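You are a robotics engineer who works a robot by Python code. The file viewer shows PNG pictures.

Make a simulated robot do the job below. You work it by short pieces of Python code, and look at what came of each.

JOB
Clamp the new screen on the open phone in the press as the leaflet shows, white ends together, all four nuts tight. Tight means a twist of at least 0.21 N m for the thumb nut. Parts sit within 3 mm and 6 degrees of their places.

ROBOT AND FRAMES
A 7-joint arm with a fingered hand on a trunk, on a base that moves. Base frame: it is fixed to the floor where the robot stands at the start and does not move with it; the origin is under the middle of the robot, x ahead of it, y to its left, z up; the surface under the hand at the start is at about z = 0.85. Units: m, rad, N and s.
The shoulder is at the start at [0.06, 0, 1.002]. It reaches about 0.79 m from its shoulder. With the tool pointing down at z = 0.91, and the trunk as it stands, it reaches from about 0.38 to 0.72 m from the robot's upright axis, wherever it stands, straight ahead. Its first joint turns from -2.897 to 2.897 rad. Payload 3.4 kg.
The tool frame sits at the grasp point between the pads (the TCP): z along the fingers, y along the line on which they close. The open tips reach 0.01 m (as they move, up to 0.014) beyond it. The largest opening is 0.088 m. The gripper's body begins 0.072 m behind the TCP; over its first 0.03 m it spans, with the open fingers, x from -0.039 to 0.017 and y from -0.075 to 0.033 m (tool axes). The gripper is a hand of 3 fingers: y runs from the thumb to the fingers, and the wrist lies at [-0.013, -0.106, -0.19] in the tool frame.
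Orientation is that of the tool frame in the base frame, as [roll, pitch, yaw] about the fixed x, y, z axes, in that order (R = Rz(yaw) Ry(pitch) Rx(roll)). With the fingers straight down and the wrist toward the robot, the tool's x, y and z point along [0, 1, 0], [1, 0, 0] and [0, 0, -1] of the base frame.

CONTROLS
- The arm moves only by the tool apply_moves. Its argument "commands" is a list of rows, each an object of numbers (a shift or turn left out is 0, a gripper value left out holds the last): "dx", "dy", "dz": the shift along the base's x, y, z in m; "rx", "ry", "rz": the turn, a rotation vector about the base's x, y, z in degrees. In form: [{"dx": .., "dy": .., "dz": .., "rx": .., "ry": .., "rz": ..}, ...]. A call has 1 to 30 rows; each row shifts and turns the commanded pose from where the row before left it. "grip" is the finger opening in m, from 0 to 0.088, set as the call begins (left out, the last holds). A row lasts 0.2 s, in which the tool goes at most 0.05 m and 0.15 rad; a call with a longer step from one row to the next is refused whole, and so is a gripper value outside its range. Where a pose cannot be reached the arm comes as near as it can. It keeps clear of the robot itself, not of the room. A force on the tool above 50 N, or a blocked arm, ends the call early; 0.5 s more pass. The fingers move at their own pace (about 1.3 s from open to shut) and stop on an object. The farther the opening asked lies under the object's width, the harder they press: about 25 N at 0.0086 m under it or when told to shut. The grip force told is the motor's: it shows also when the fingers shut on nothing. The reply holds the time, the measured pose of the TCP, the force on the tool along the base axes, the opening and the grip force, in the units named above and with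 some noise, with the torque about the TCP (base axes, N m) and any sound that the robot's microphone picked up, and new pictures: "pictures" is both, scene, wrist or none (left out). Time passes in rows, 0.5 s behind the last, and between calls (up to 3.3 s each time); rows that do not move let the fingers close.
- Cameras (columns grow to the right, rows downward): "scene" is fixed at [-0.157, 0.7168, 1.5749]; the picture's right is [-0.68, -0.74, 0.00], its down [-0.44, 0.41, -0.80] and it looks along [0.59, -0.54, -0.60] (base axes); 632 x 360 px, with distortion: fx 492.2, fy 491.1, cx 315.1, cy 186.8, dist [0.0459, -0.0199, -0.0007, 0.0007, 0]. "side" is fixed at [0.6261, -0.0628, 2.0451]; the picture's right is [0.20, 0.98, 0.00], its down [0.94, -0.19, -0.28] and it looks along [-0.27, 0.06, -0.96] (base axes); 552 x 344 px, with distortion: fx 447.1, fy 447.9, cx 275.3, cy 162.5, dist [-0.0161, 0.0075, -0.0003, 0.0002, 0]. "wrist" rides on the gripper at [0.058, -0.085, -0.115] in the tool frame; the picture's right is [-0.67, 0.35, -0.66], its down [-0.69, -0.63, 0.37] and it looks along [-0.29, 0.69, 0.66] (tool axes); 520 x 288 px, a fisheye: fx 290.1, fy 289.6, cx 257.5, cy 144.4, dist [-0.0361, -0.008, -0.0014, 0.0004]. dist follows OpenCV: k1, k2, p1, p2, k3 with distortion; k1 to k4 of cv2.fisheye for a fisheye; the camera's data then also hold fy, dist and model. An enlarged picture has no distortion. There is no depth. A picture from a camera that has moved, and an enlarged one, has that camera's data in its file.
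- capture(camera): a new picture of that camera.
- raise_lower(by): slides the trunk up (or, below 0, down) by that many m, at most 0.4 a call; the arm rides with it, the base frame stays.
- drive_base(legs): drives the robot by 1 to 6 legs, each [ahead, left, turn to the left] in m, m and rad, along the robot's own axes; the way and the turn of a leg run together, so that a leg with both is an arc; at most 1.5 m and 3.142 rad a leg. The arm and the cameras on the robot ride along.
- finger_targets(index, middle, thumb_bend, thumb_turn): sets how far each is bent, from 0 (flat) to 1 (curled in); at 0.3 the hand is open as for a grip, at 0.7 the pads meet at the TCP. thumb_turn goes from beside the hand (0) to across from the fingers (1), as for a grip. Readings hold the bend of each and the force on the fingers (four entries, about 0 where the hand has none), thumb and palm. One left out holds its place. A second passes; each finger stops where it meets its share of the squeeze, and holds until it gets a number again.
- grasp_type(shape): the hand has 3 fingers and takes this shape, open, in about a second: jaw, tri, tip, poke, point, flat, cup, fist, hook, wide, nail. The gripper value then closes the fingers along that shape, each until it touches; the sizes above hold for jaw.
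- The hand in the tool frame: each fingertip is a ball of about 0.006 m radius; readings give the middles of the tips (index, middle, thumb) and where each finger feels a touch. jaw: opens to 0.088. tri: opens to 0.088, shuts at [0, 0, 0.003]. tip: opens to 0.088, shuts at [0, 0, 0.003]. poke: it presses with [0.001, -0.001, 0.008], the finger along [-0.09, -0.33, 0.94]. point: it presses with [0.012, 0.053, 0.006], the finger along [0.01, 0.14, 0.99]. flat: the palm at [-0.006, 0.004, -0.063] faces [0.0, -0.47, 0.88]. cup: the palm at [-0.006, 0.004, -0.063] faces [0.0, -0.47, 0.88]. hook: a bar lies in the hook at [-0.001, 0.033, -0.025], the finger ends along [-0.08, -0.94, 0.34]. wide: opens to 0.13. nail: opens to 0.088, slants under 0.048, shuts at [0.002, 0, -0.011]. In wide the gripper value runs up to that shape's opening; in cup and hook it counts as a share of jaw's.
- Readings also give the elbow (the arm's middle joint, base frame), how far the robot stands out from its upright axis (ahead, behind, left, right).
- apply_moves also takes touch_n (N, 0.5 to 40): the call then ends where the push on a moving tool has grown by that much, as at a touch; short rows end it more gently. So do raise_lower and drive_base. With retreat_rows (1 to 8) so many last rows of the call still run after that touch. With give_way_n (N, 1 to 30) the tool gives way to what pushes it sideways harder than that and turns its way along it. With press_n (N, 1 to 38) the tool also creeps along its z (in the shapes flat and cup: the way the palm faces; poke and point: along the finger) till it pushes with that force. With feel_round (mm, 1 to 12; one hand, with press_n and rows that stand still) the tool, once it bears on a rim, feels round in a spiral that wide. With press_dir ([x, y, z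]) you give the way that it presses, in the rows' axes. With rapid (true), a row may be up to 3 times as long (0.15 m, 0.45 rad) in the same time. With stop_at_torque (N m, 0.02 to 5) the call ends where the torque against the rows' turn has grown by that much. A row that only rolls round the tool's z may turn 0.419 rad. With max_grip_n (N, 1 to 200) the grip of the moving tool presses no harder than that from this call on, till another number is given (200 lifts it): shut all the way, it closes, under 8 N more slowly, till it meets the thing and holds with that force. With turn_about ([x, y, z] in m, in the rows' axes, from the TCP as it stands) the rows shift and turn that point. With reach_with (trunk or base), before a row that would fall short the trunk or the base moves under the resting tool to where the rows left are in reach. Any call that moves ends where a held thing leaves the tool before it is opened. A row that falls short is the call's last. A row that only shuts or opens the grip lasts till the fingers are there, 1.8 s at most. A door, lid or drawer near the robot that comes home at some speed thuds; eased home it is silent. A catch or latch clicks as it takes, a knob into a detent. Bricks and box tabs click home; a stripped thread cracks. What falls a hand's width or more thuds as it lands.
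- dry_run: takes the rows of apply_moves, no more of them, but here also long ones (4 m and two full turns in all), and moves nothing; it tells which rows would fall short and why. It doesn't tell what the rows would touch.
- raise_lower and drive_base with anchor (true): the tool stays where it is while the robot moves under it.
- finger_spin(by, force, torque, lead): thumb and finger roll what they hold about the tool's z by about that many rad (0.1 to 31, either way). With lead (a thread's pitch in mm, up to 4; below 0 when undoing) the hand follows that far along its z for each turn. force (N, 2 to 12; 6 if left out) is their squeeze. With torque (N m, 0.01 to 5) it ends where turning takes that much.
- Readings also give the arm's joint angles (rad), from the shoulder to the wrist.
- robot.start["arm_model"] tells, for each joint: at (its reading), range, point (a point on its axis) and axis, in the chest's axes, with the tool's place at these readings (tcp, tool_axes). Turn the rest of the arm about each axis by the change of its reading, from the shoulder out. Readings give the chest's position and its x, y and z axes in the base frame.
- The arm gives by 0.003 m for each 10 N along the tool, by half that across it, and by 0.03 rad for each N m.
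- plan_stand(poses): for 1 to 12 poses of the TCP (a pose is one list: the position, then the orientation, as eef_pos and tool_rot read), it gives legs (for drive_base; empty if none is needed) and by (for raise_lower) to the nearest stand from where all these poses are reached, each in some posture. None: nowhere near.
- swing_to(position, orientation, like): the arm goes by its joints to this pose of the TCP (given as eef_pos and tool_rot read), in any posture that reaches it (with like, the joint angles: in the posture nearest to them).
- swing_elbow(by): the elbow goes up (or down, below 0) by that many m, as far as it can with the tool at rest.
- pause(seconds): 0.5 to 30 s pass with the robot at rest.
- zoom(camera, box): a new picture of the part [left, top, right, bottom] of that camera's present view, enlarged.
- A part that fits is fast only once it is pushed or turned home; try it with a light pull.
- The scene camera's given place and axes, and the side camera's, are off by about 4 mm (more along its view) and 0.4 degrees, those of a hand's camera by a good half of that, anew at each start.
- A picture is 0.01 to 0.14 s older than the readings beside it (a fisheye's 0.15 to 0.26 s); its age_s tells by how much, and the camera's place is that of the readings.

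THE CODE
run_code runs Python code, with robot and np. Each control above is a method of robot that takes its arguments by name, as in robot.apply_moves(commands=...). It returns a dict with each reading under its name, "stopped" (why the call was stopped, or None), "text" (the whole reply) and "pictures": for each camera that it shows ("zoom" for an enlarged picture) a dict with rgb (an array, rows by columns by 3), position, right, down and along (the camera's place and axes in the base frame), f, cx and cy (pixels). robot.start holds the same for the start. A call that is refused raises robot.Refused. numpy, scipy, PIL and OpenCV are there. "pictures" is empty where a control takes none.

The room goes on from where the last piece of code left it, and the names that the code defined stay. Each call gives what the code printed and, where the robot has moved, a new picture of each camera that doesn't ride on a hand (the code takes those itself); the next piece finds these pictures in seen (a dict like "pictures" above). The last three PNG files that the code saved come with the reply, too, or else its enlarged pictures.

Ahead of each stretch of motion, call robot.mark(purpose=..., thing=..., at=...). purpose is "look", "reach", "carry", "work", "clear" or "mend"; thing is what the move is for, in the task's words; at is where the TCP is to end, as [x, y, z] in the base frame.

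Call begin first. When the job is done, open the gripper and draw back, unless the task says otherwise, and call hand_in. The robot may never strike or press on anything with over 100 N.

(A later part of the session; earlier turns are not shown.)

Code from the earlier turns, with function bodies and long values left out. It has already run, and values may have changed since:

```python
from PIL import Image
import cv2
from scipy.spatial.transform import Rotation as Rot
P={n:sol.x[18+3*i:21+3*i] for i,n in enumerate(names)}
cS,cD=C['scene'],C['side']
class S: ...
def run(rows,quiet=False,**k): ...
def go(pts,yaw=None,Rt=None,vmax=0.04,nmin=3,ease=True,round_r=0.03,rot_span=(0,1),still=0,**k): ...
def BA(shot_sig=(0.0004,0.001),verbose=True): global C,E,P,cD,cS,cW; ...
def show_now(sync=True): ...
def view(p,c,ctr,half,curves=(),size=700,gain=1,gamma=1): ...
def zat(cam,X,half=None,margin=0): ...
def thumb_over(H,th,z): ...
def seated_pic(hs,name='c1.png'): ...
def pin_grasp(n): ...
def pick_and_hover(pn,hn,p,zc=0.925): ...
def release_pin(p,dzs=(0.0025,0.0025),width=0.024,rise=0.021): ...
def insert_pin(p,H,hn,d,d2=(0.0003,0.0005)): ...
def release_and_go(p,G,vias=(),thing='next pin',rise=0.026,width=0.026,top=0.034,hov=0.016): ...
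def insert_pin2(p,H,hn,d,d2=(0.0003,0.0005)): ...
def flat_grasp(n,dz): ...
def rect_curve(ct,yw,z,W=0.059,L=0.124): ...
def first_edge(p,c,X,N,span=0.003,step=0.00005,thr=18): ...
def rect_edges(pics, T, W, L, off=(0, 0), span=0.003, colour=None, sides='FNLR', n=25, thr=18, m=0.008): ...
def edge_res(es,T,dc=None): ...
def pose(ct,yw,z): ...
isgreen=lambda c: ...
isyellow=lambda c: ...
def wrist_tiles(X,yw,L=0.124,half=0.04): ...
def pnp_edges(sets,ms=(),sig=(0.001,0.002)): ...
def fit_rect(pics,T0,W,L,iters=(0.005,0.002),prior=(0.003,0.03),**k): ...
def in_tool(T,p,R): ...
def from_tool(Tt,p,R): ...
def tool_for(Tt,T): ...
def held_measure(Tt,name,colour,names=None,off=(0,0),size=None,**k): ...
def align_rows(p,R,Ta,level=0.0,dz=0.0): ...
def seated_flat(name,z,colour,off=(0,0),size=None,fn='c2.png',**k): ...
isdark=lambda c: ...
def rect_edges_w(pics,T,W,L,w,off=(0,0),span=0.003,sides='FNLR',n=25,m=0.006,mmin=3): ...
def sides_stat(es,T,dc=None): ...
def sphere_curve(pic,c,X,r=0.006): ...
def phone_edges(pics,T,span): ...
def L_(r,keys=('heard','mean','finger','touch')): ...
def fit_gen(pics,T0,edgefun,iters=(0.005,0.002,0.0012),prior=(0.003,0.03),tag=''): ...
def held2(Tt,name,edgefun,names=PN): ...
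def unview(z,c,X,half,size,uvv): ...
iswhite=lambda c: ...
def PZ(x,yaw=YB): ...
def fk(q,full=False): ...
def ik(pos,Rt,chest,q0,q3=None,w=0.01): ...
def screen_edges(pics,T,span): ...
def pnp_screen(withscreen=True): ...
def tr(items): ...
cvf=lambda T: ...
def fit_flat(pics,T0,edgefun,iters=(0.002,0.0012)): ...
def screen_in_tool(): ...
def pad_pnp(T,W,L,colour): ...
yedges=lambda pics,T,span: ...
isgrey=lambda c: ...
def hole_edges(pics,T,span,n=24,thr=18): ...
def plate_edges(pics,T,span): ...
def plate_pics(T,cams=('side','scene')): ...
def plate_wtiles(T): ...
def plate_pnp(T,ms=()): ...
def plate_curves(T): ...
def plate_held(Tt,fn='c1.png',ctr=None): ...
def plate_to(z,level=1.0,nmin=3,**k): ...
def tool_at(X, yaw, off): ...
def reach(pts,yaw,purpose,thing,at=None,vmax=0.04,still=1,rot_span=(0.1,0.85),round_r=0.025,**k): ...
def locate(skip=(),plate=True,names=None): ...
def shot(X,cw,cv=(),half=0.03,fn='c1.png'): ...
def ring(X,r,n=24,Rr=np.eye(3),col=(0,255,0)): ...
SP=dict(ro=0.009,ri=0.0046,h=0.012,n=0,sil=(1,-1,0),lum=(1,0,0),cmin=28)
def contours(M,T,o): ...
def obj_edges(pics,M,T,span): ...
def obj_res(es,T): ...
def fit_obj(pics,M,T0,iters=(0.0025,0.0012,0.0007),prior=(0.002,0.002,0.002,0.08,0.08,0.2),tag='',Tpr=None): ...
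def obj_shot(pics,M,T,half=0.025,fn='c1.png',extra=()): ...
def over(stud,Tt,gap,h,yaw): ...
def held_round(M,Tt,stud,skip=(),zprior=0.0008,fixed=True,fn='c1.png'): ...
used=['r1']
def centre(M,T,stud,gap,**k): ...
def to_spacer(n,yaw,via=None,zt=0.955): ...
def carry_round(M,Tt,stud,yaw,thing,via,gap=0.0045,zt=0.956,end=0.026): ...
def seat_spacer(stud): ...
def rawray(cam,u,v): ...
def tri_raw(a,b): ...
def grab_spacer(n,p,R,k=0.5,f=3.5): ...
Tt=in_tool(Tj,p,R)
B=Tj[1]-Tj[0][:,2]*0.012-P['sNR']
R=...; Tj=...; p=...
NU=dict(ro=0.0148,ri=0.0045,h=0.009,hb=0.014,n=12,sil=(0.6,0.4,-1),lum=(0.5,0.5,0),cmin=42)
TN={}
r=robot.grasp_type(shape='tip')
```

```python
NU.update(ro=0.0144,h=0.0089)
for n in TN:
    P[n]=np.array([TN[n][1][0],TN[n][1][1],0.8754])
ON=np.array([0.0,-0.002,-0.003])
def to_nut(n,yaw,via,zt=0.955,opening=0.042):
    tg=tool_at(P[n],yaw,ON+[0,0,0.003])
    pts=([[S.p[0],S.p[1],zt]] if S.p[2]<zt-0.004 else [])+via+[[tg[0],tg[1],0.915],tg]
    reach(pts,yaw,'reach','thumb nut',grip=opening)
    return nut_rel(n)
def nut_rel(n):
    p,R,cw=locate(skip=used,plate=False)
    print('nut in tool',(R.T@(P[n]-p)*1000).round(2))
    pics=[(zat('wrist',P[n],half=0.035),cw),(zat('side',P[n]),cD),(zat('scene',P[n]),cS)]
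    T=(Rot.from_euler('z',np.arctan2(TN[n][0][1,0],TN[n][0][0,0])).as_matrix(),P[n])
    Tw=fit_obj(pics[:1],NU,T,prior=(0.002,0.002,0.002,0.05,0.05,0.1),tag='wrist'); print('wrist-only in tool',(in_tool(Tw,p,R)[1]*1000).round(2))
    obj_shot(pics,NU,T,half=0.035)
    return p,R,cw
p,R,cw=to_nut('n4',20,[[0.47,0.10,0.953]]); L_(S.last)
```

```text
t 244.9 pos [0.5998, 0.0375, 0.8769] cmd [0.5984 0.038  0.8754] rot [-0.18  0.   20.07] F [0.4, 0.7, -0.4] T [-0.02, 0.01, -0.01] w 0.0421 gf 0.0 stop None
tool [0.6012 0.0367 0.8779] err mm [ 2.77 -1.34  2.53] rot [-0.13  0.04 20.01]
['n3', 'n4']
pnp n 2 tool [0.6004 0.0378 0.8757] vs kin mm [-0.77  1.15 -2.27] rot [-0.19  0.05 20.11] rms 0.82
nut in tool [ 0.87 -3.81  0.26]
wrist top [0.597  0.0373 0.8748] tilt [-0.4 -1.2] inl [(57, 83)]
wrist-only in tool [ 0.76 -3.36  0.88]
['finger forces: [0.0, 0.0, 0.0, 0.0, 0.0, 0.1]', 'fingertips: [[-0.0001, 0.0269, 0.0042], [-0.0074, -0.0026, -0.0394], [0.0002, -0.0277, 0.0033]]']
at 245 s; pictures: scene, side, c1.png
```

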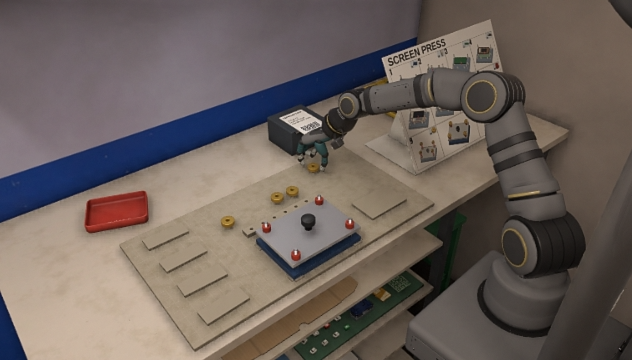

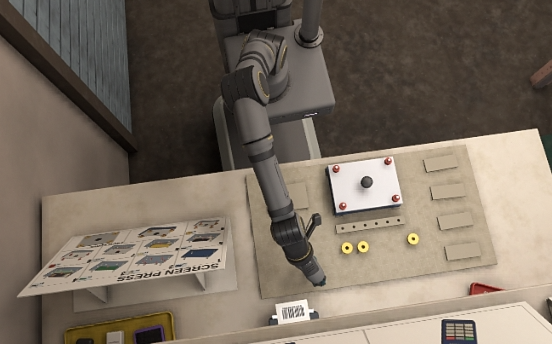

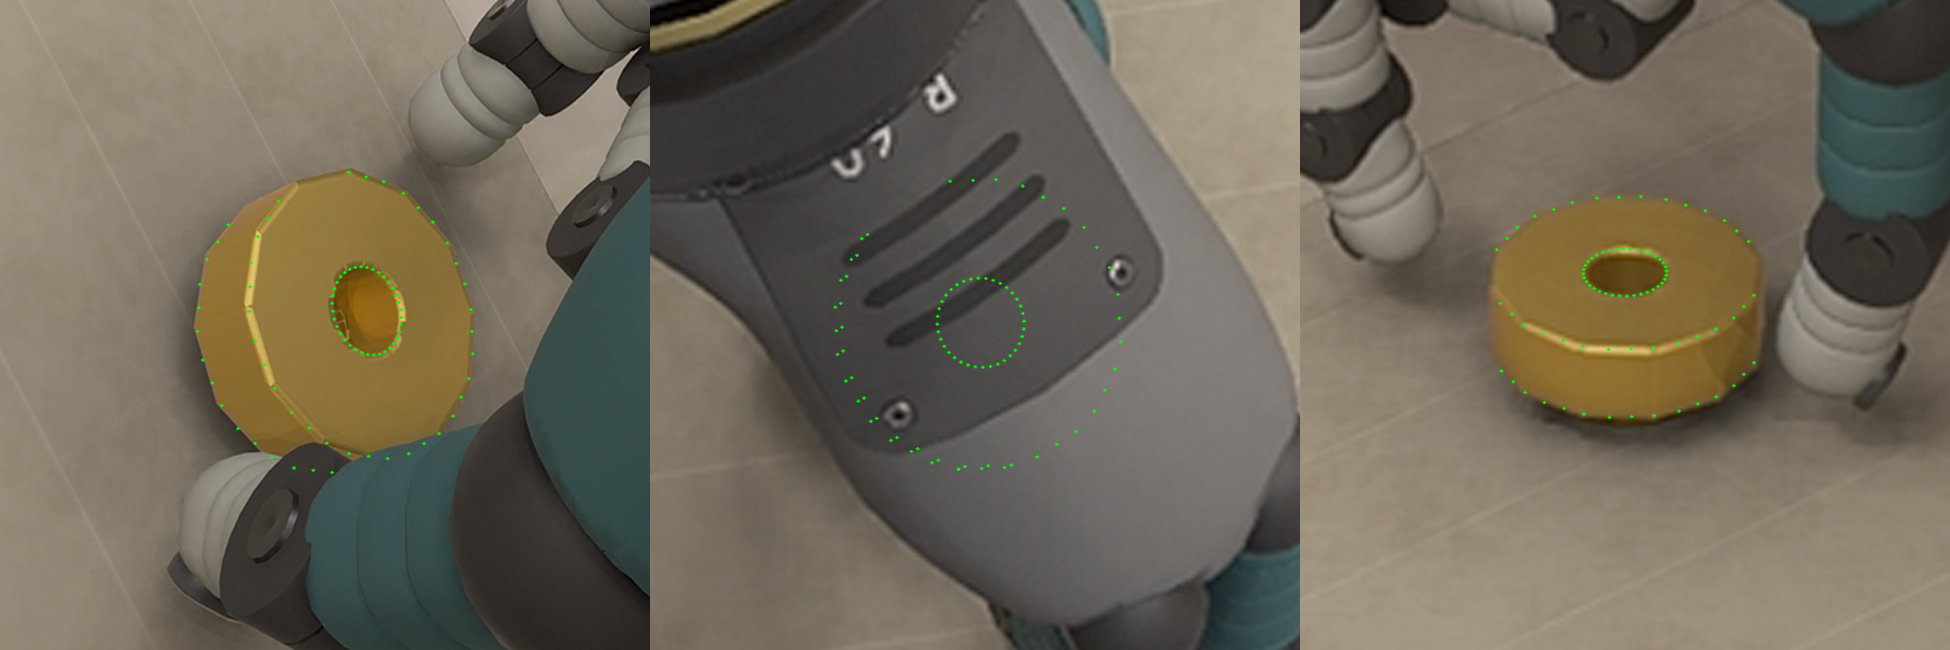

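```python
ON=np.array([0.0,-0.002,-0.0018])
def grab_nut(n,p,R,k=0.75,f=6):
    d=(P[n]-R@ON-p)*[k,k,1]
    go(S.p+d,nmin=2,ease=False,still=3,grip=0.0,max_grip_n=f); L_(S.last); show_now(False)
    X0=S.tp+S.tR@ON
    pics=[(zat('wrist',X0,half=0.035),cW),(zat('side',X0),cD),(zat('scene',X0),cS)]
    T2=fit_obj(pics[:1],NU,(Rot.from_euler('z',np.arctan2(TN[n][0][1,0],TN[n][0][0,0])).as_matrix(),X0),prior=(0.001,0.001,0.001,0.08,0.08,0.1),tag='wrist')
    Tt=in_tool(T2,S.tp,S.tR); print('in tool',Tt[1]*1000)
    obj_shot(pics,NU,T2,half=0.035)
    return Tt
Tt=grab_nut('n4',p,R); used.append('n4')
```

```text
t 246.4 pos [0.598, 0.0384, 0.8749] cmd [0.5969 0.0381 0.8733] rot [-0.29 -0.02 20.07] F [-0.4, -0.3, 0.3] T [-0.01, 0.03, 0.01] w 0.0207 gf 6.5 stop None
['mean force: [-0.11, -0.12, 0.19]', 'finger forces: [6.0, 0.1, 0.0, 0.0, 6.3, 0.0]', 'fingertips: [[0.0002, 0.0161, 0.0038], [-0.007, -0.0031, -0.0435], [-0.0003, -0.0194, 0.0027]]', 'touch: [[0.0, 0.0123, 0.0037], -, [-0.0003, -0.0153, 0.0019]]']
tool [0.5971 0.0367 0.8752] err mm [ 0.22 -1.47  1.89] rot [-0.2   0.07 19.98]
wrist top [0.5947 0.0352 0.876 ] tilt [-0.6 -1. ] inl [(46, 66)]
in tool [-0.5156 -2.7442 -0.7617]
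at 246 s; pictures: scene, side, c1.png
```

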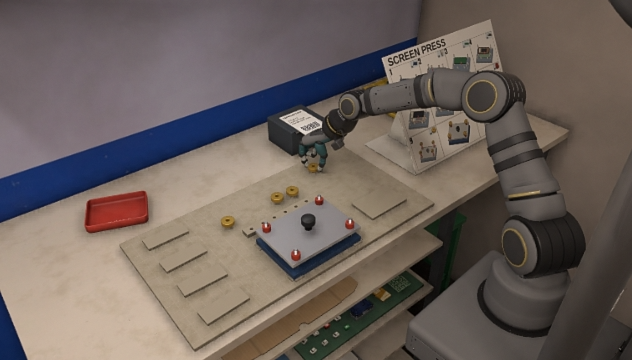

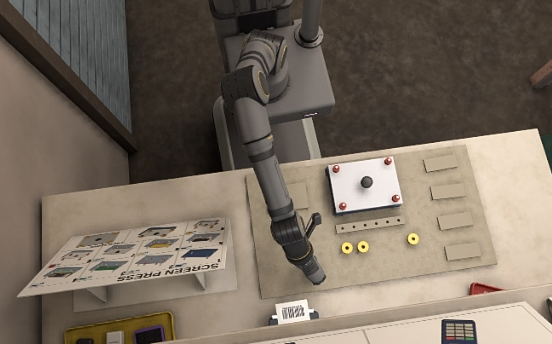

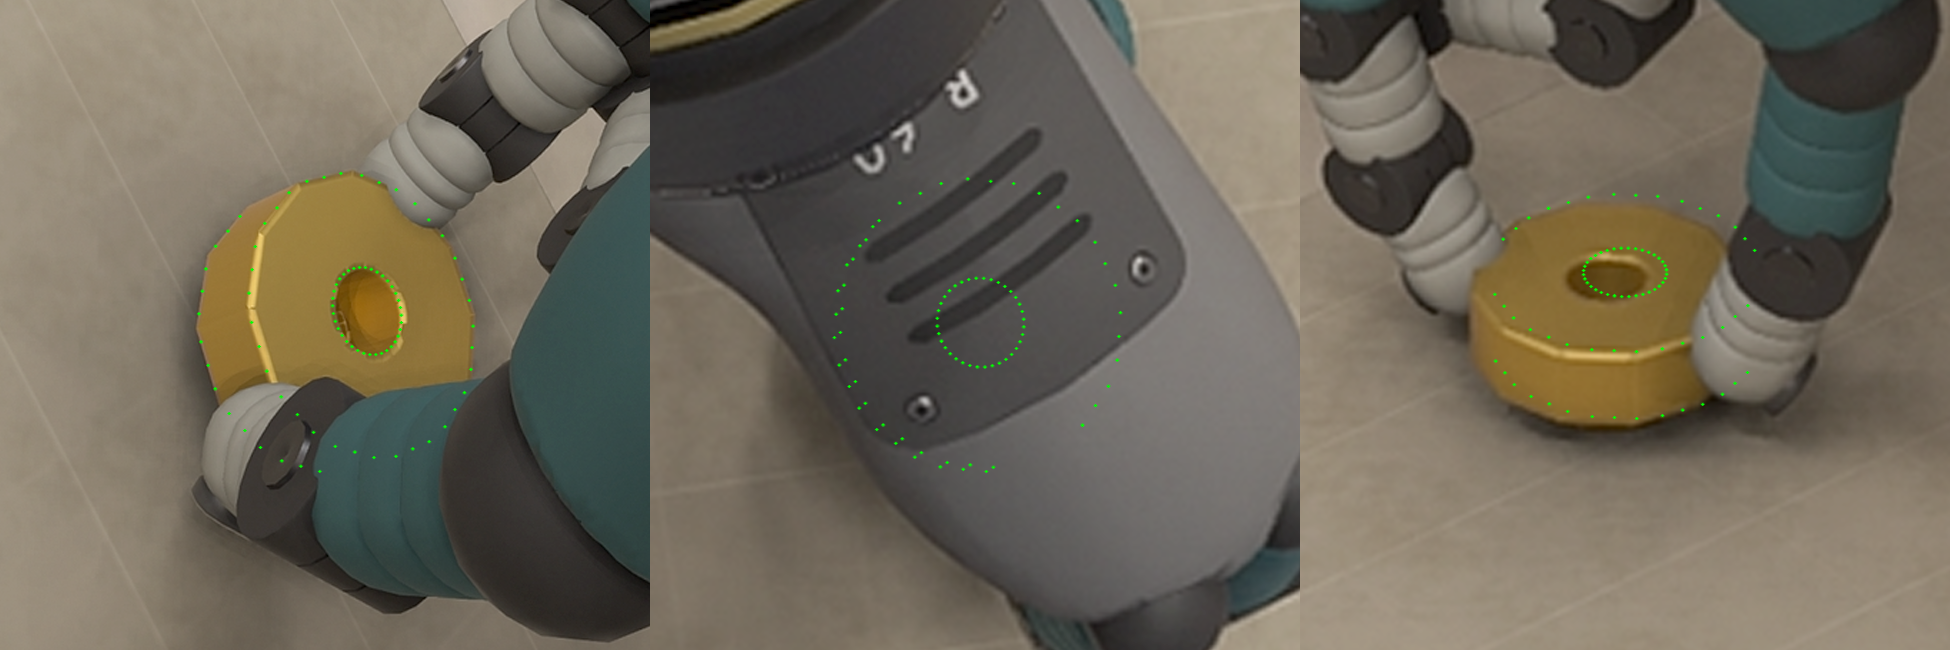

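```python
robot.mark(purpose='carry',thing='thumb nut',at=[0.455,0.151,0.933])
go(S.p+[0,0,0.028],still=1); L_(S.last); show_now(False)
p,R,cw=locate(skip=used,plate=False)
T0=from_tool(Tt,p,R); X0=T0[1]
pics=[(zat('wrist',X0-[0,0,0.007],half=0.045),cw),(zat('scene',X0),cS)]
Tw=fit_obj(pics[:1],NU,T0,prior=(0.0012,0.0012,0.001,0.15,0.15,0.1),tag='wrist'); print(in_tool(Tw,p,R)[1]*1000)
Tj=fit_obj(pics,NU,Tw,prior=(0.002,0.002,0.002,0.15,0.15,0.1),tag='joint'); print(in_tool(Tj,p,R)[1]*1000)
Image.fromarray(np.hstack([view(pc,c,X0-[0,0,0.015],0.04,[],size=900,gamma=0.8) for pc,c in pics])).save('c1.png')
```

```text
t 247.5 pos [0.596, 0.0379, 0.9027] cmd [0.5969 0.0381 0.9013] rot [-0.28 -0.08 20.07] F [0.4, -0.8, -0.8] T [0.02, -0.02, 0.03] w 0.0206 gf 6.2 stop None
['finger forces: [6.1, 0.1, 0.1, 0.0, 6.1, 0.0]', 'fingertips: [[0.0002, 0.0161, 0.0038], [-0.0069, -0.002, -0.0485], [-0.0003, -0.0194, 0.0027]]', 'touch: [[-0.0006, 0.0128, 0.0043], -, [0.0007, -0.0149, 0.0032]]']
tool [0.5986 0.0377 0.9035] err mm [ 1.68 -0.42  2.13] rot [-0.16 -0.02 19.95]
['k6', 'n3']
pnp n 2 tool [0.5985 0.0375 0.8999] vs kin mm [-0.02 -0.24 -3.6 ] rot [-0.19  0.   19.95] rms 0.97
wrist top [0.5966 0.0362 0.9001] tilt [-0. -0.] inl [(49, 65)]
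[-0.5608 -2.2399 -0.197 ]
joint top [0.5955 0.0365 0.9017] tilt [-0.1  1.3] inl [(40, 66), (34, 68)]
[ 0.097  -3.2257 -1.8708]
at 247 s; pictures: scene, side, c1.png
```

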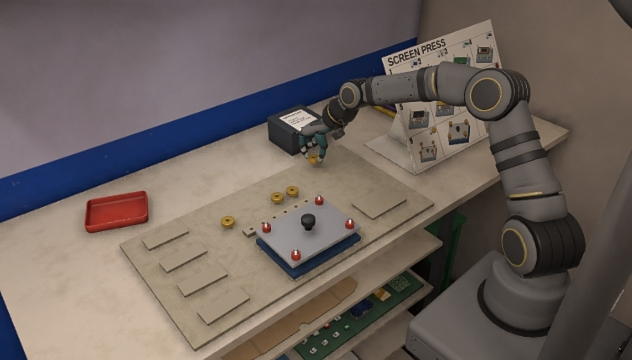

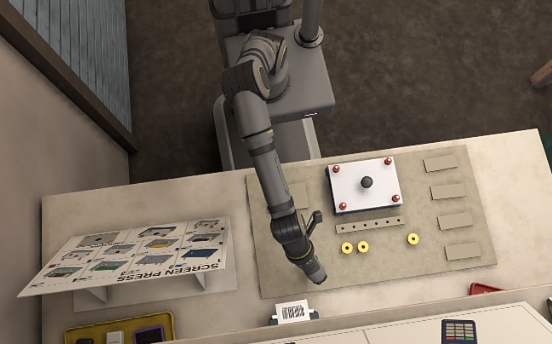

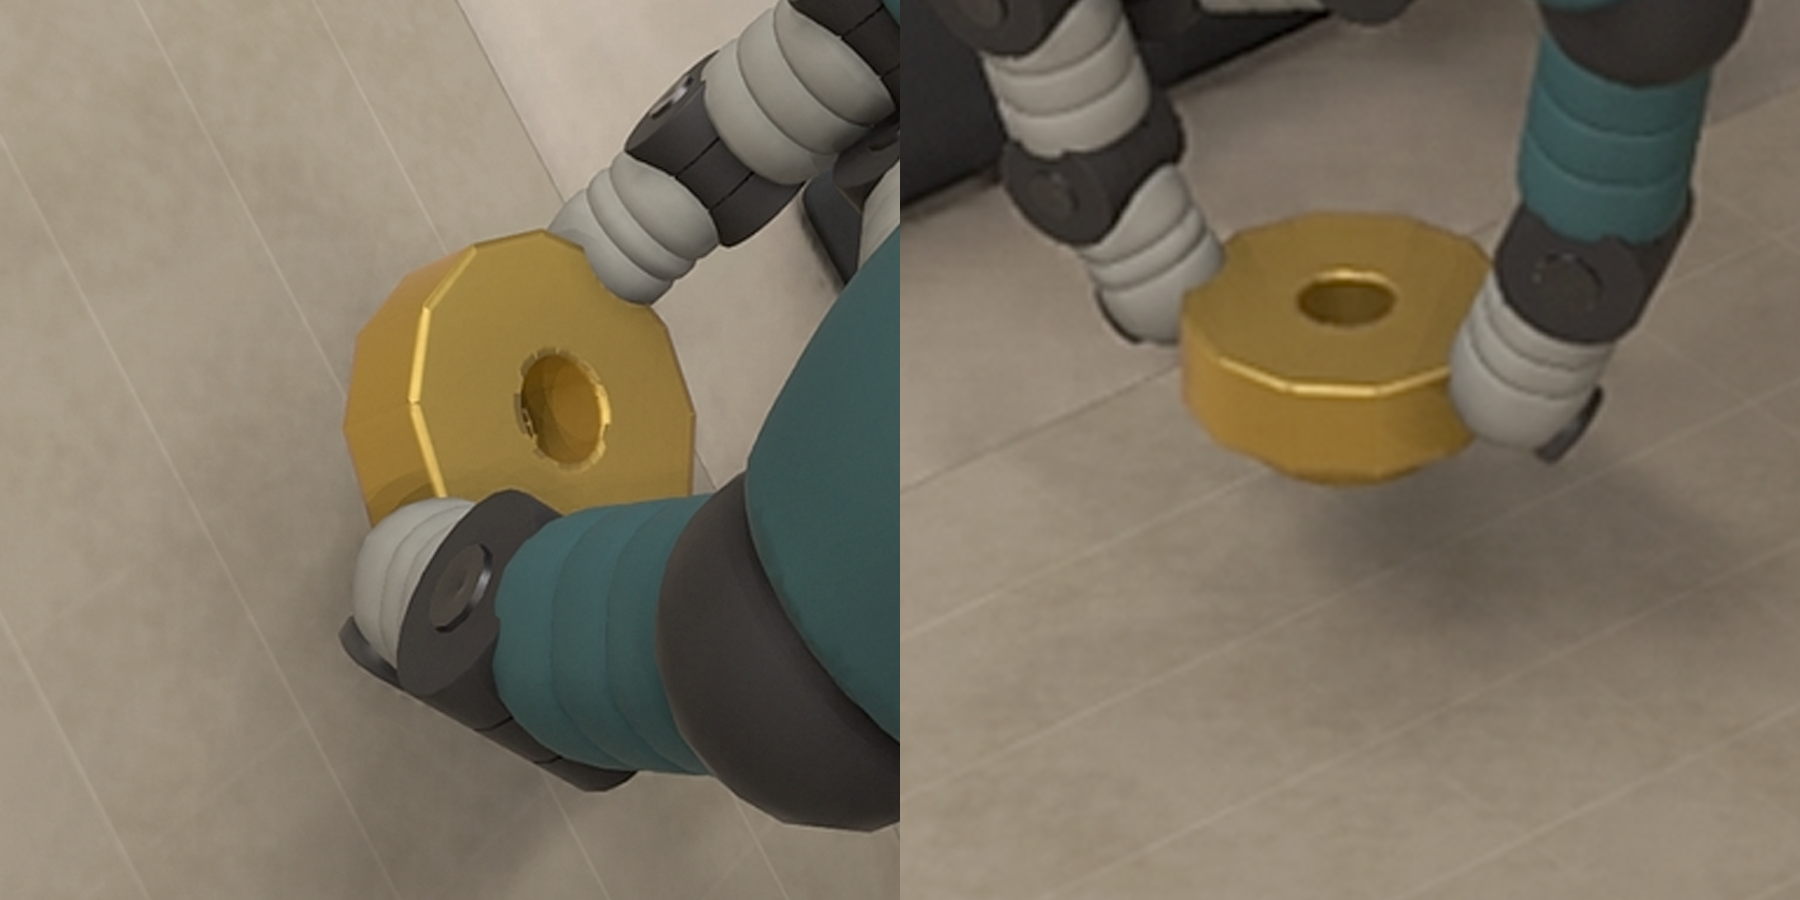

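```python
Tt=(in_tool(Tj,p,R)[0],np.array([-0.0003,-0.0028,-0.0010]))
def held_nut(Tt,stud,fn='c1.png'):
    p,R,cw=locate(skip=used)
    T0=from_tool(Tt,p,R); X0=T0[1]
    pics=[(zat('wrist',X0-[0,0,0.007],half=0.035),cw),(zat('side',X0),cD),(zat('scene',X0),cS)]
    Tw=fit_obj(pics[:1],NU,T0,prior=(0.0012,0.0012,0.0008,0.08,0.08,0.2),tag='wrist')
    Tj=fit_obj(pics,NU,Tw,iters=(0.0018,0.001,0.0007),prior=(0.002,0.002,0.0015,0.08,0.08,0.2),tag='joint')
    for T in(Tw,Tj):
        B=T[1]-T[0][:,2]*0.014; print('bottom vs stud top mm',((B-P[stud])*1000).round(2),'in tool',(in_tool(T,p,R)[1]*1000).round(2),'yaw',np.degrees(np.arctan2(T[0][1,0],T[0][0,0])).round(1))
    obj_shot(pics,NU,Tj,half=0.035,fn=fn,extra=[ring(P[stud],0.003,12,col=(0,0,255)),ring([P[stud][0],P[stud][1],0.9134],0.009,24,col=(0,0,255))])
    return p,R,Tw,Tj
def carry_nut(Tt,stud,yaw,via,gap=0.004,zt=0.957,lift=True):
    tg=over(stud,Tt,gap,0.014,yaw)
    d=(tg-S.p)*[1,1,0]; d/=np.linalg.norm(d)
    reach(([[S.p[0],S.p[1],0.905]] if lift else [])+via+[[tg[0]-0.003*d[0],tg[1]-0.003*d[1],zt],tg],yaw,'carry','thumb nut',at=tg-[0,0,0.007],vmax=0.04,round_r=0.02,still=2); L_(S.last)
    return held_nut(Tt,stud)
p,R,Tw,Tj=carry_nut(Tt,'sFR',20,[[0.54,0.083,0.953]],lift=False)
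```

```text
t 249.5 pos [0.4555, 0.1506, 0.9432] cmd [0.4557 0.1511 0.9404] rot [-0.28 -0.08 20.07] F [-0.4, 0.8, -1.4] T [0.0, 0.0, -0.01] w 0.0206 gf 6.1 stop None
tool [0.4558 0.151  0.9412] err mm [ 0.07 -0.09  0.76] rot [-0.36 -0.08 19.98]
['mean force: [0.59, 0.2, -0.59]', 'finger forces: [6.0, 0.1, 0.0, 0.1, 6.1, 0.0]', 'fingertips: [[0.0002, 0.0161, 0.0038], [-0.0069, -0.002, -0.0485], [-0.0003, -0.0194, 0.0027]]', 'touch: [[0.0004, 0.0131, 0.0041], -, [-0.0003, -0.0157, 0.0022]]']
['sFL', 'k1', 'k2', 'k3', 'k4', 'k5', 'n1', 'n2']
pnp tool [0.4563 0.1516 0.9422] vs kin mm [0.53 0.58 1.04] rot [-0.26 -0.21 20.12] med 0.39 n 106
pnp tool [0.4563 0.1516 0.9422] vs kin mm [0.55 0.57 0.96] rot [-0.23 -0.21 20.13] med 0.21 n 101
{'F': 11, 'N': 18, 'L': 27, 'R': 19, 'tFL': 0, 'tFR': 3, 'tNL': 0, 'tNR': 1}
wrist top [0.4551 0.1503 0.9417] tilt [ 0.6 -0.4] inl [(51, 63)]
joint top [0.4543 0.1506 0.9423] tilt [ 0.3 -1.5] inl [(38, 64), (12, 13), (34, 57)]
bottom vs stud top mm [2.06 0.62 4.23] in tool [-0.74 -1.54  0.49] yaw 12.2
bottom vs stud top mm [1.52 0.79 4.86] in tool [-0.24 -2.22 -0.14] yaw 10.4
at 250 s; pictures: scene, side, c1.png
```

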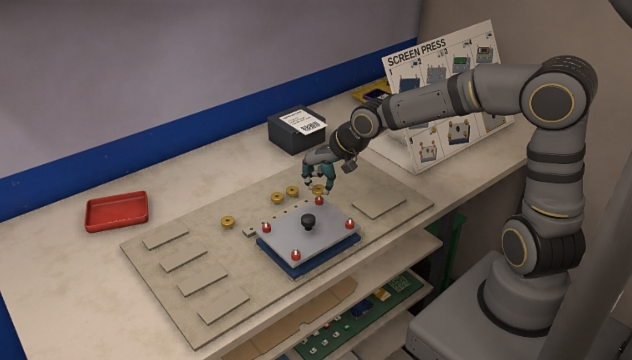

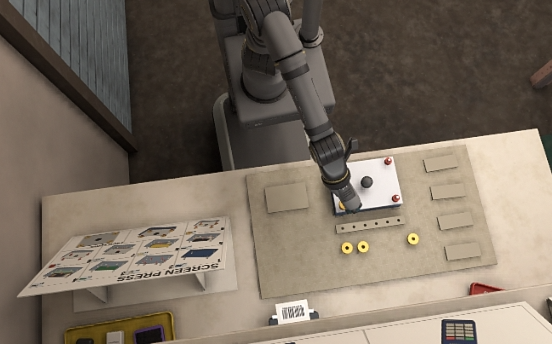

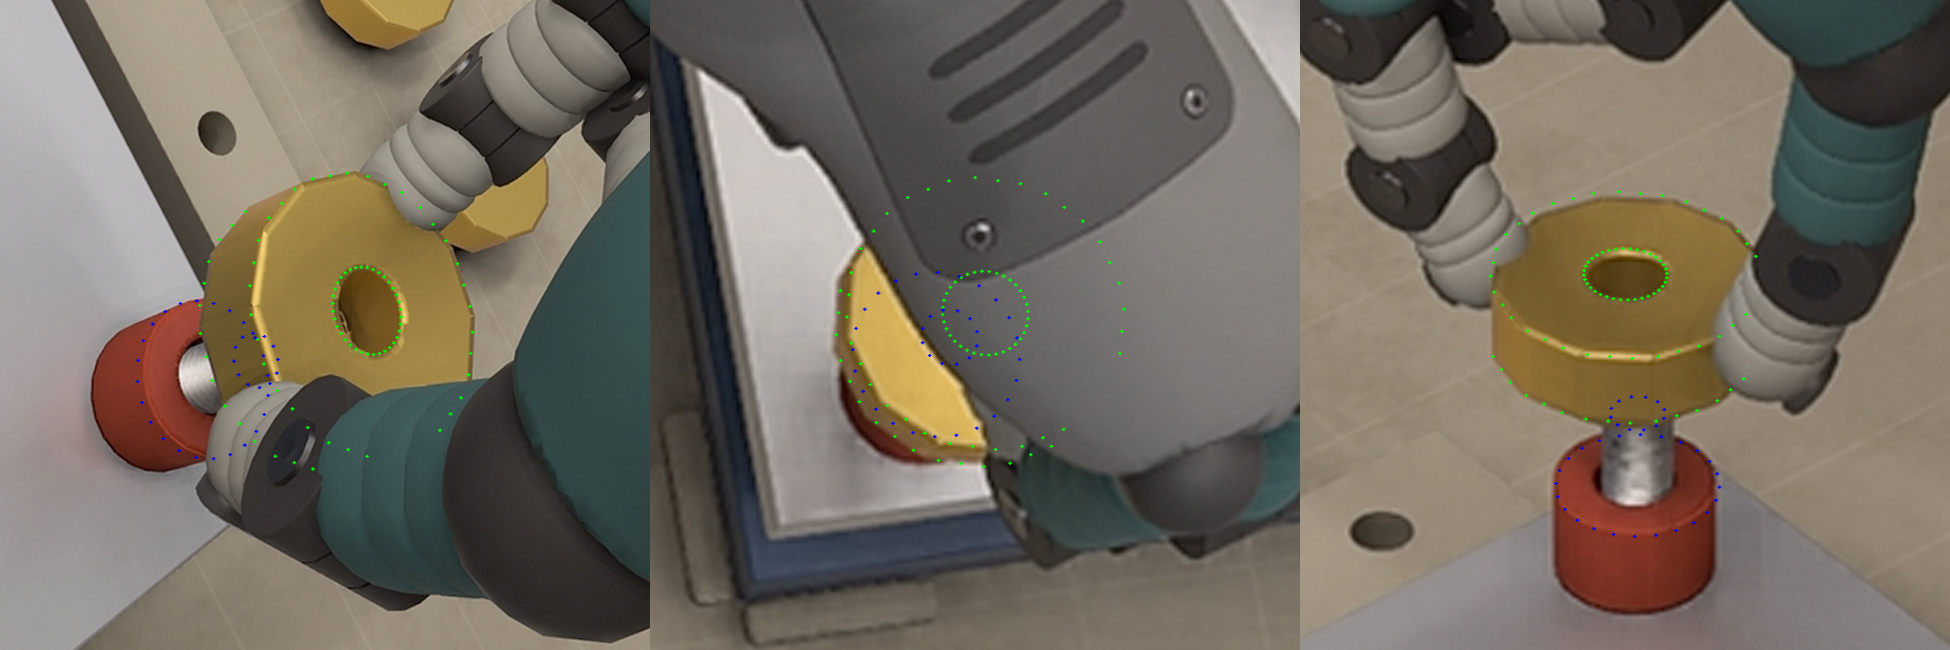

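```python
Tt=in_tool(Tj,p,R)
run([dict(dx=-0.0006,dy=-0.0003,dz=-0.0018)]*2+[dict(dx=0)]); show_now(False)
p,R,Tw,Tj=held_nut(Tt,'sFR')
```

```text
t 250.6 pos [0.4559, 0.1497, 0.9383] cmd [0.4545 0.1505 0.9368] rot [-0.28 -0.08 20.07] F [-1.1, -0.8, 0.0] T [0.01, 0.0, -0.03] w 0.0206 gf 6.1 stop None
tool [0.4555 0.1509 0.9385] err mm [1.05 0.4  1.61] rot [-0.31 -0.01 20.05]
['sFL', 'k1', 'k2', 'k3', 'k4', 'k5', 'n1', 'n2']
pnp tool [0.4555 0.151  0.9381] vs kin mm [-0.07  0.07 -0.32] rot [-0.25 -0.03 20.13] med 0.23 n 101
pnp tool [0.4555 0.151  0.9381] vs kin mm [-0.05  0.08 -0.34] rot [-0.25 -0.03 20.14] med 0.21 n 99
{'F': 12, 'N': 19, 'L': 27, 'R': 19, 'tFL': 0, 'tFR': 0, 'tNL': 0, 'tNR': 0}
wrist top [0.454  0.1497 0.9379] tilt [ 0.9 -0.1] inl [(47, 62)]
joint top [0.4535 0.1498 0.9384] tilt [0.6 0.6] inl [(46, 63), (12, 14), (47, 67)]
bottom vs stud top mm [0.86 0.08 0.49] in tool [-0.65 -1.83  0.18] yaw 12.9
bottom vs stud top mm [0.16 0.12 1.  ] in tool [-0.37 -2.29 -0.33] yaw 11.9
at 251 s; pictures: scene, side, c1.png
```

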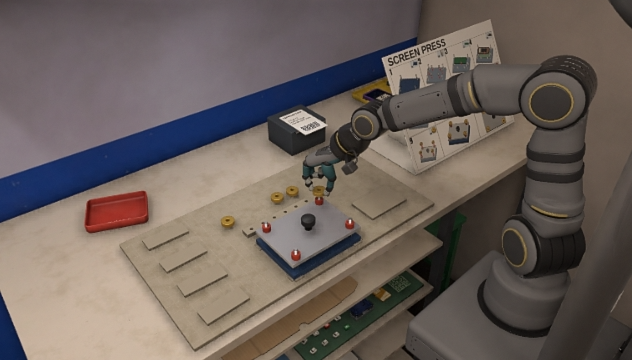

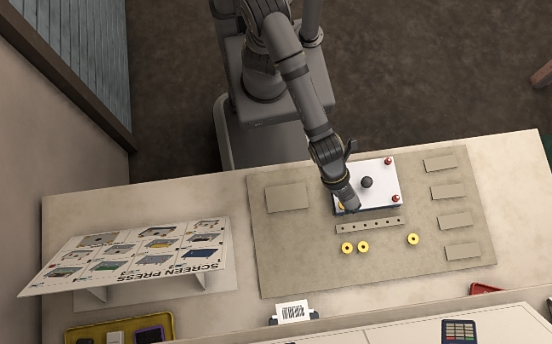

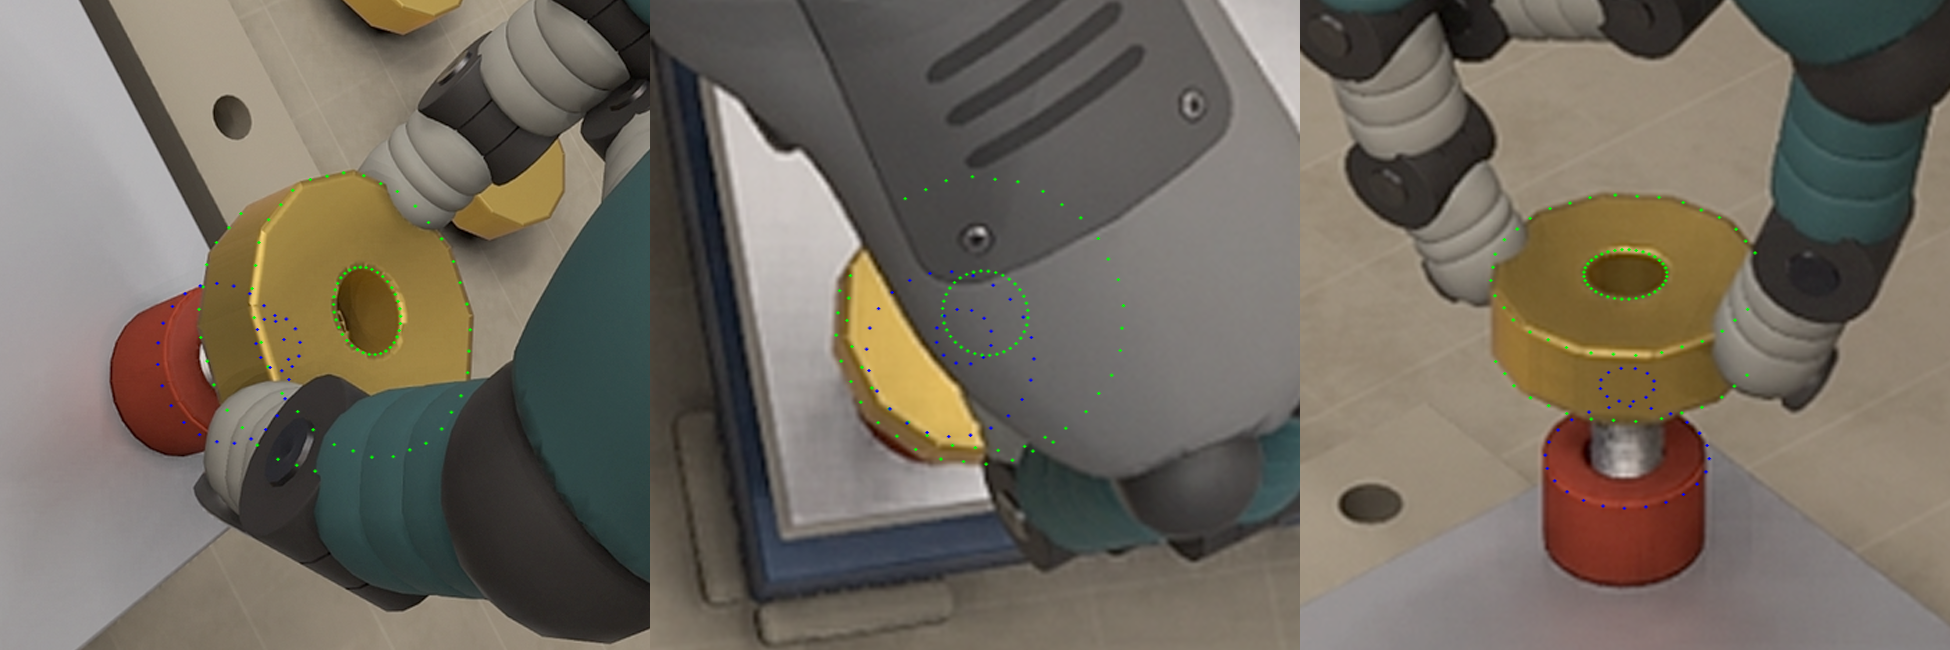

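```python
Tt=in_tool(Tj,p,R)
run([dict(dz=-0.001)]*6+[dict(dx=0)]*2,touch_n=2.5); L_(S.last); show_now(S.last['stopped'] is not None)
p,R,Tw,Tj=held_nut(Tt,'sFR')
```

```text
t 252.4 pos [0.4554, 0.1502, 0.932] cmd [0.4545 0.1505 0.9308] rot [-0.28 -0.08 20.07] F [-0.3, -0.3, 0.8] T [0.02, 0.03, -0.01] w 0.0206 gf 6.6 stop None
['mean force: [-0.21, -0.3, -0.22]', 'finger forces: [5.7, 0.0, 0.0, 0.0, 6.5, 0.0]', 'fingertips: [[0.0002, 0.0161, 0.0038], [-0.0069, -0.002, -0.0485], [0.0002, -0.0199, 0.0038]]', 'touch: [[-0.0006, 0.0129, 0.0036], -, [0.0006, -0.0148, 0.0035]]']
tool [0.4559 0.1509 0.9318] err mm [1.41 0.38 0.92] rot [-0.2  -0.07 20.03]
['sFL', 'k1', 'k2', 'k3', 'k4', 'k5', 'n1', 'n2']
pnp tool [0.4558 0.1512 0.9317] vs kin mm [-0.13  0.33 -0.04] rot [-0.2  -0.15 20.11] med 0.31 n 104
pnp tool [0.4558 0.1511 0.9315] vs kin mm [-0.15  0.27 -0.23] rot [-0.13 -0.18 20.11] med 0.19 n 99
{'F': 12, 'N': 18, 'L': 26, 'R': 17, 'tFL': 0, 'tFR': 4, 'tNL': 0, 'tNR': 0}
wrist top [0.454  0.1496 0.9316] tilt [-0.1 -0.7] inl [(49, 63)]
joint top [0.4533 0.1498 0.9324] tilt [ 0.2 -0.3] inl [(48, 64), (9, 15), (52, 70)]
bottom vs stud top mm [ 1.05 -0.25 -5.87] in tool [-0.82 -2.14 -0.04] yaw 12.3
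bottom vs stud top mm [ 0.2  -0.02 -5.07] in tool [-0.43 -2.79 -0.84] yaw 10.1
at 252 s; pictures: scene, side, c1.png
```

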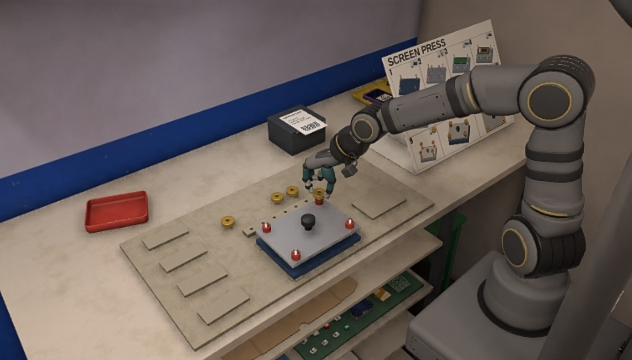

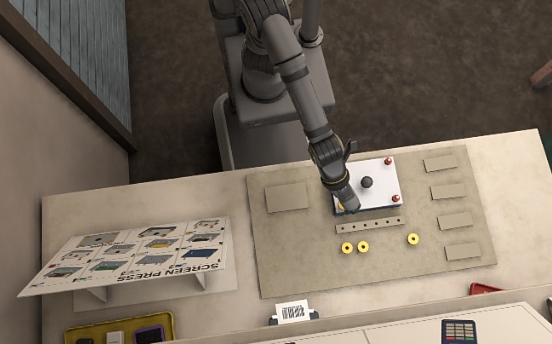

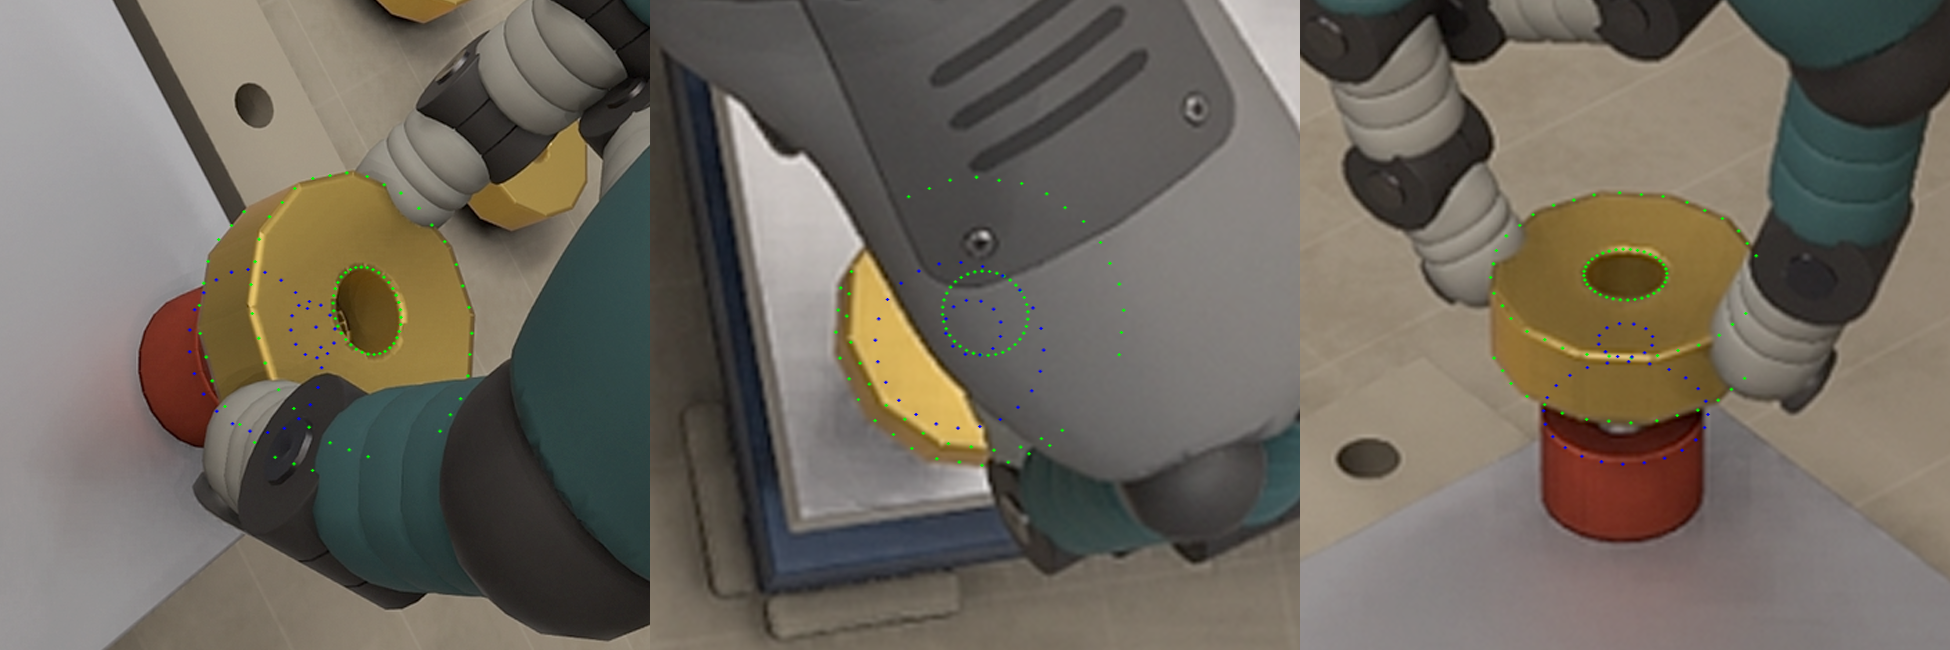

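```python
Tt=in_tool(Tj,p,R)
run([dict(dz=-0.0006)]*3+[dict(dx=0)]*3,touch_n=2.5); L_(S.last); show_now(S.last['stopped'] is not None)
p,R,Tw,Tj=held_nut(Tt,'sFR')
```

```text
t 253.9 pos [0.4554, 0.1503, 0.9317] cmd [0.4545 0.1505 0.929 ] rot [-0.28 -0.08 20.07] F [0.2, -1.0, 1.6] T [-0.01, 0.03, 0.02] w 0.0206 gf 6.0 stop stopped in row 5: the force on the tool changed by as much as was asked; the commanded pose now lies on the row's line, as far along as the tool got
['mean force: [0.16, -1.04, 2.09]', 'finger forces: [5.8, 0.1, 0.0, 0.0, 6.6, 0.1]', 'fingertips: [[0.0002, 0.0161, 0.0038], [-0.0069, -0.002, -0.0485], [0.0005, -0.0191, 0.0032]]', 'touch: [[0.0, 0.0129, 0.0044], -, [0.0003, -0.016, 0.0028]]']
tool [0.4559 0.151  0.9313] err mm [1.37 0.48 2.29] rot [-0.2  -0.05 20.03]
['sFL', 'k1', 'k2', 'k3', 'k4', 'k5', 'n1', 'n2']
pnp tool [0.4559 0.1512 0.9313] vs kin mm [ 0.02  0.18 -0.  ] rot [-0.19 -0.16 20.13] med 0.25 n 102
pnp tool [0.4558 0.1511 0.9312] vs kin mm [-0.02  0.12 -0.12] rot [-0.14 -0.2  20.12] med 0.17 n 100
{'F': 13, 'N': 18, 'L': 26, 'R': 17, 'tFL': 0, 'tFR': 4, 'tNL': 0, 'tNR': 0}
wrist top [0.4541 0.1496 0.9314] tilt [-0.1 -0.9] inl [(49, 64)]
joint top [0.4533 0.1497 0.9323] tilt [ 0.4 -0.6] inl [(43, 64), (9, 18), (52, 71)]
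bottom vs stud top mm [ 1.19 -0.25 -6.  ] in tool [-0.81 -2.11 -0.23] yaw 12.1
bottom vs stud top mm [ 0.28 -0.02 -5.17] in tool [-0.4  -2.84 -1.07] yaw 12.2
at 254 s; pictures: scene, side, c1.png
```

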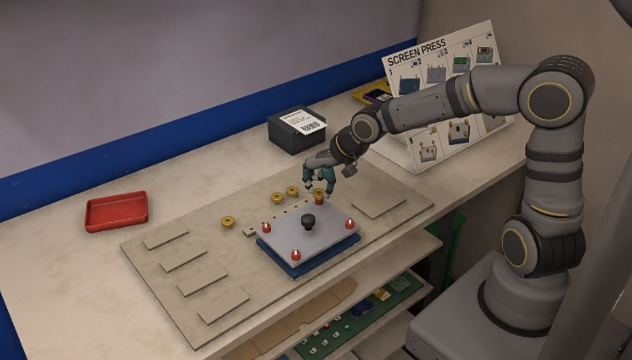

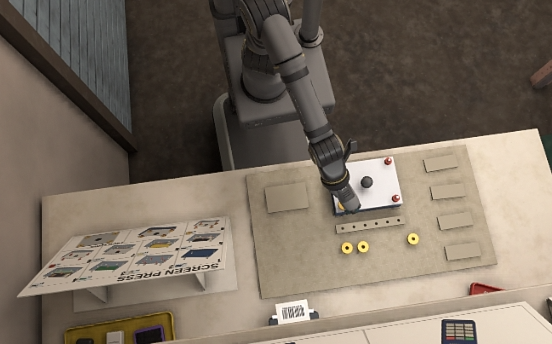

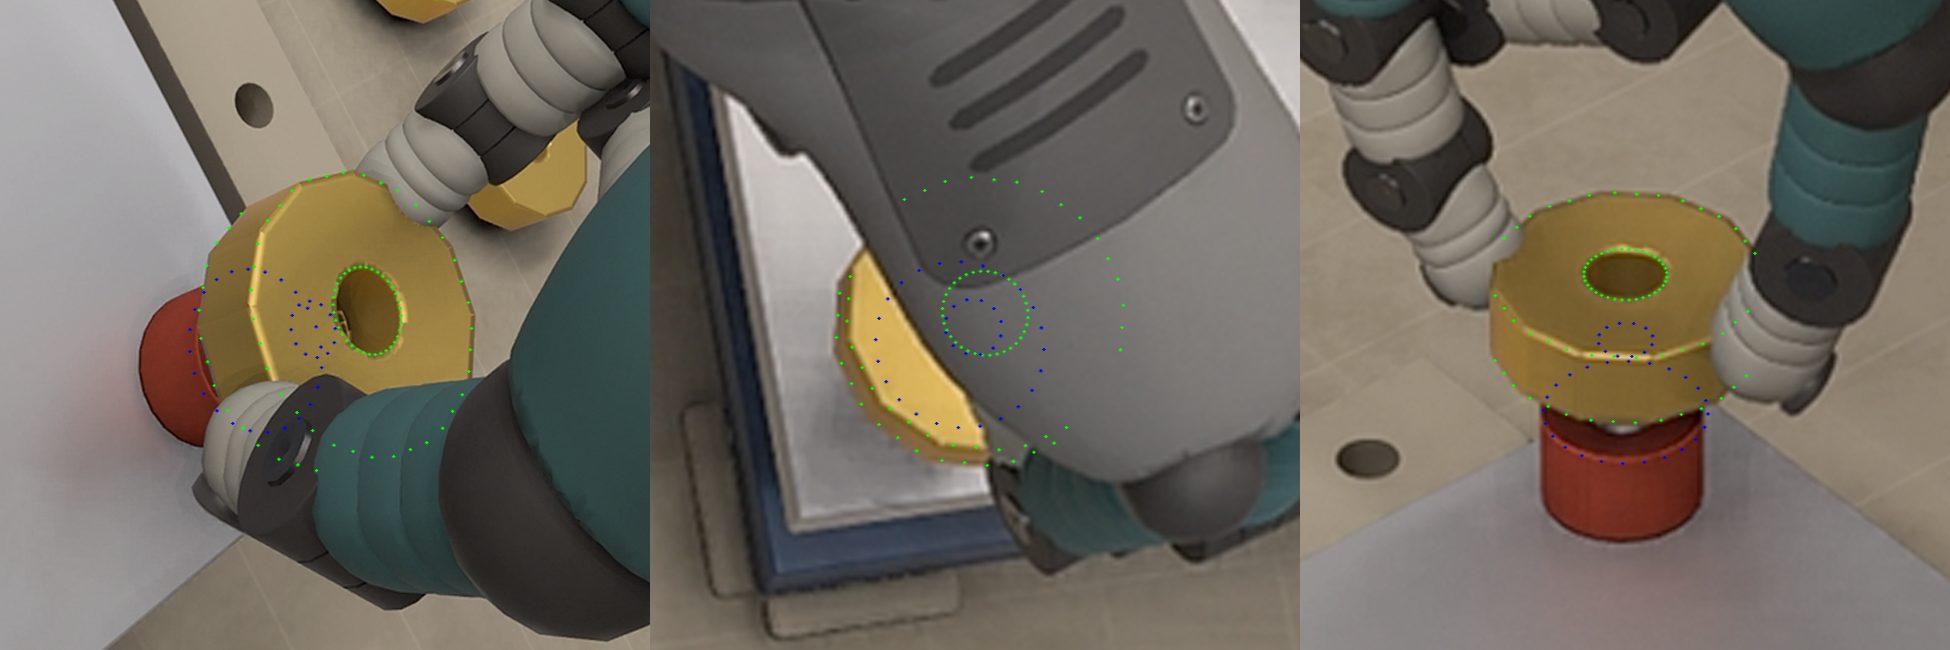

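```python
robot.mark(purpose='work',thing='thumb nut',at=[0.4555,0.151,0.926])
r=robot.finger_spin(by=6.3,lead=1.25,torque=0.1,force=6); S.last=r; print(r['text'])
show_now()
def nut_on(stud,z,fn='c1.png',shot=True):
    p,R,cw=locate(skip=used)
    X0=np.array([P[stud][0],P[stud][1],z])
    pics=[(zat('wrist',X0-[0,0,0.007],half=0.035),cw),(zat('side',X0),cD),(zat('scene',X0),cS)]
    best=None
    for a in(0,10,20):
        T=pose(X0,np.radians(a),z); es=obj_edges(pics,NU,T,0.001)
        import io,contextlib
        with contextlib.redirect_stdout(io.StringIO()): T=fit_obj(pics,NU,T,iters=(0.002,0.001,0.0007),prior=(0.0005,0.0005,0.002,0.04,0.04,0.3))
        es=obj_edges(pics,NU,T,0.0007); sc=(np.abs(obj_res(es,T))<0.0002).sum()
        if best is None or sc>best[0]: best=(sc,T)
    T=best[1]
    print(stud,'nut top z',T[1][2].round(5),'xy',((T[1]-P[stud])[:2]*1000).round(2),'tilt',np.degrees([-T[0][1,2],T[0][0,2]]).round(1),'yaw',(np.degrees(np.arctan2(T[0][1,0],T[0][0,0]))%30).round(1),'in tool',(R.T@(T[1]-p)*1000).round(2),'n',best[0])
    if shot: obj_shot(pics,NU,T,half=0.035,fn=fn)
    return p,R,T
p,R,Tn=nut_on('sFR',0.931)
```

```text
time_s: 276.4
eef_pos: [0.4558, 0.1503, 0.9308]
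tool_rot: [3.141, 0.005, 1.921]
wrist_force: [0.5, -0.9, 0.7]
wrist_torque: [-0.02, 0.02, -0.02]
grip_width: 0.025
grasp_force: 0.1
shape: tip
bend: [0.57, 0.95, 0.61, 1.0]
finger forces: [0.1, 0.1, 0.0, 0.1, 0.1, 0.0]
fingertips: [[0.0064, 0.0205, 0.0038], [-0.0076, -0.0025, -0.0429], [-0.0063, -0.0218, 0.0033]]
joint angles: [0.48, 0.096, 0.73, 2.058, 0.021, 0.37, -0.143]
elbow: [0.091, 0.027, 1.2575]
trunk travel left (down, up): [-0.472, 0.118]
robot x, y, heading: [-0.0247, 0.0292, 0.006]
stands out: [0.52, 0.255, 0.272, 0.272]
chest position: [-0.0256, 0.0296, 0.9987]
chest axes: [[1.0, 0.0, 0.0004], [0.0, 1.0, -0.0006], [-0.0004, 0.0006, 1.0]]
fingers rolled: 6.353
strokes: 11
tool [0.4548 0.1505 0.9298] err mm [-1.08 -0.51 -1.49] rot [-0.32 -0.06 19.92]
['sFL', 'k1', 'k2', 'k3', 'k4', 'k5', 'n1', 'n2', 'n3']
pnp tool [0.456  0.1515 0.9301] vs kin mm [1.22 1.06 0.27] rot [-0.3  -0.09 20.08] med 0.34 n 103
pnp tool [0.4562 0.1514 0.9295] vs kin mm [ 1.44  0.92 -0.31] rot [-0.05  0.02 20.18] med 0.15 n 97
{'F': 13, 'N': 18, 'L': 26, 'R': 16, 'tFL': 0, 'tFR': 0, 'tNL': 0, 'tNR': 0}
sFR nut top z 0.93082 xy [0.19 0.02] tilt [-0.3  0.4] yaw 2.1 in tool [-0.42 -3.22 -1.28] n 111
at 277 s; pictures: scene, side, c1.png
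```

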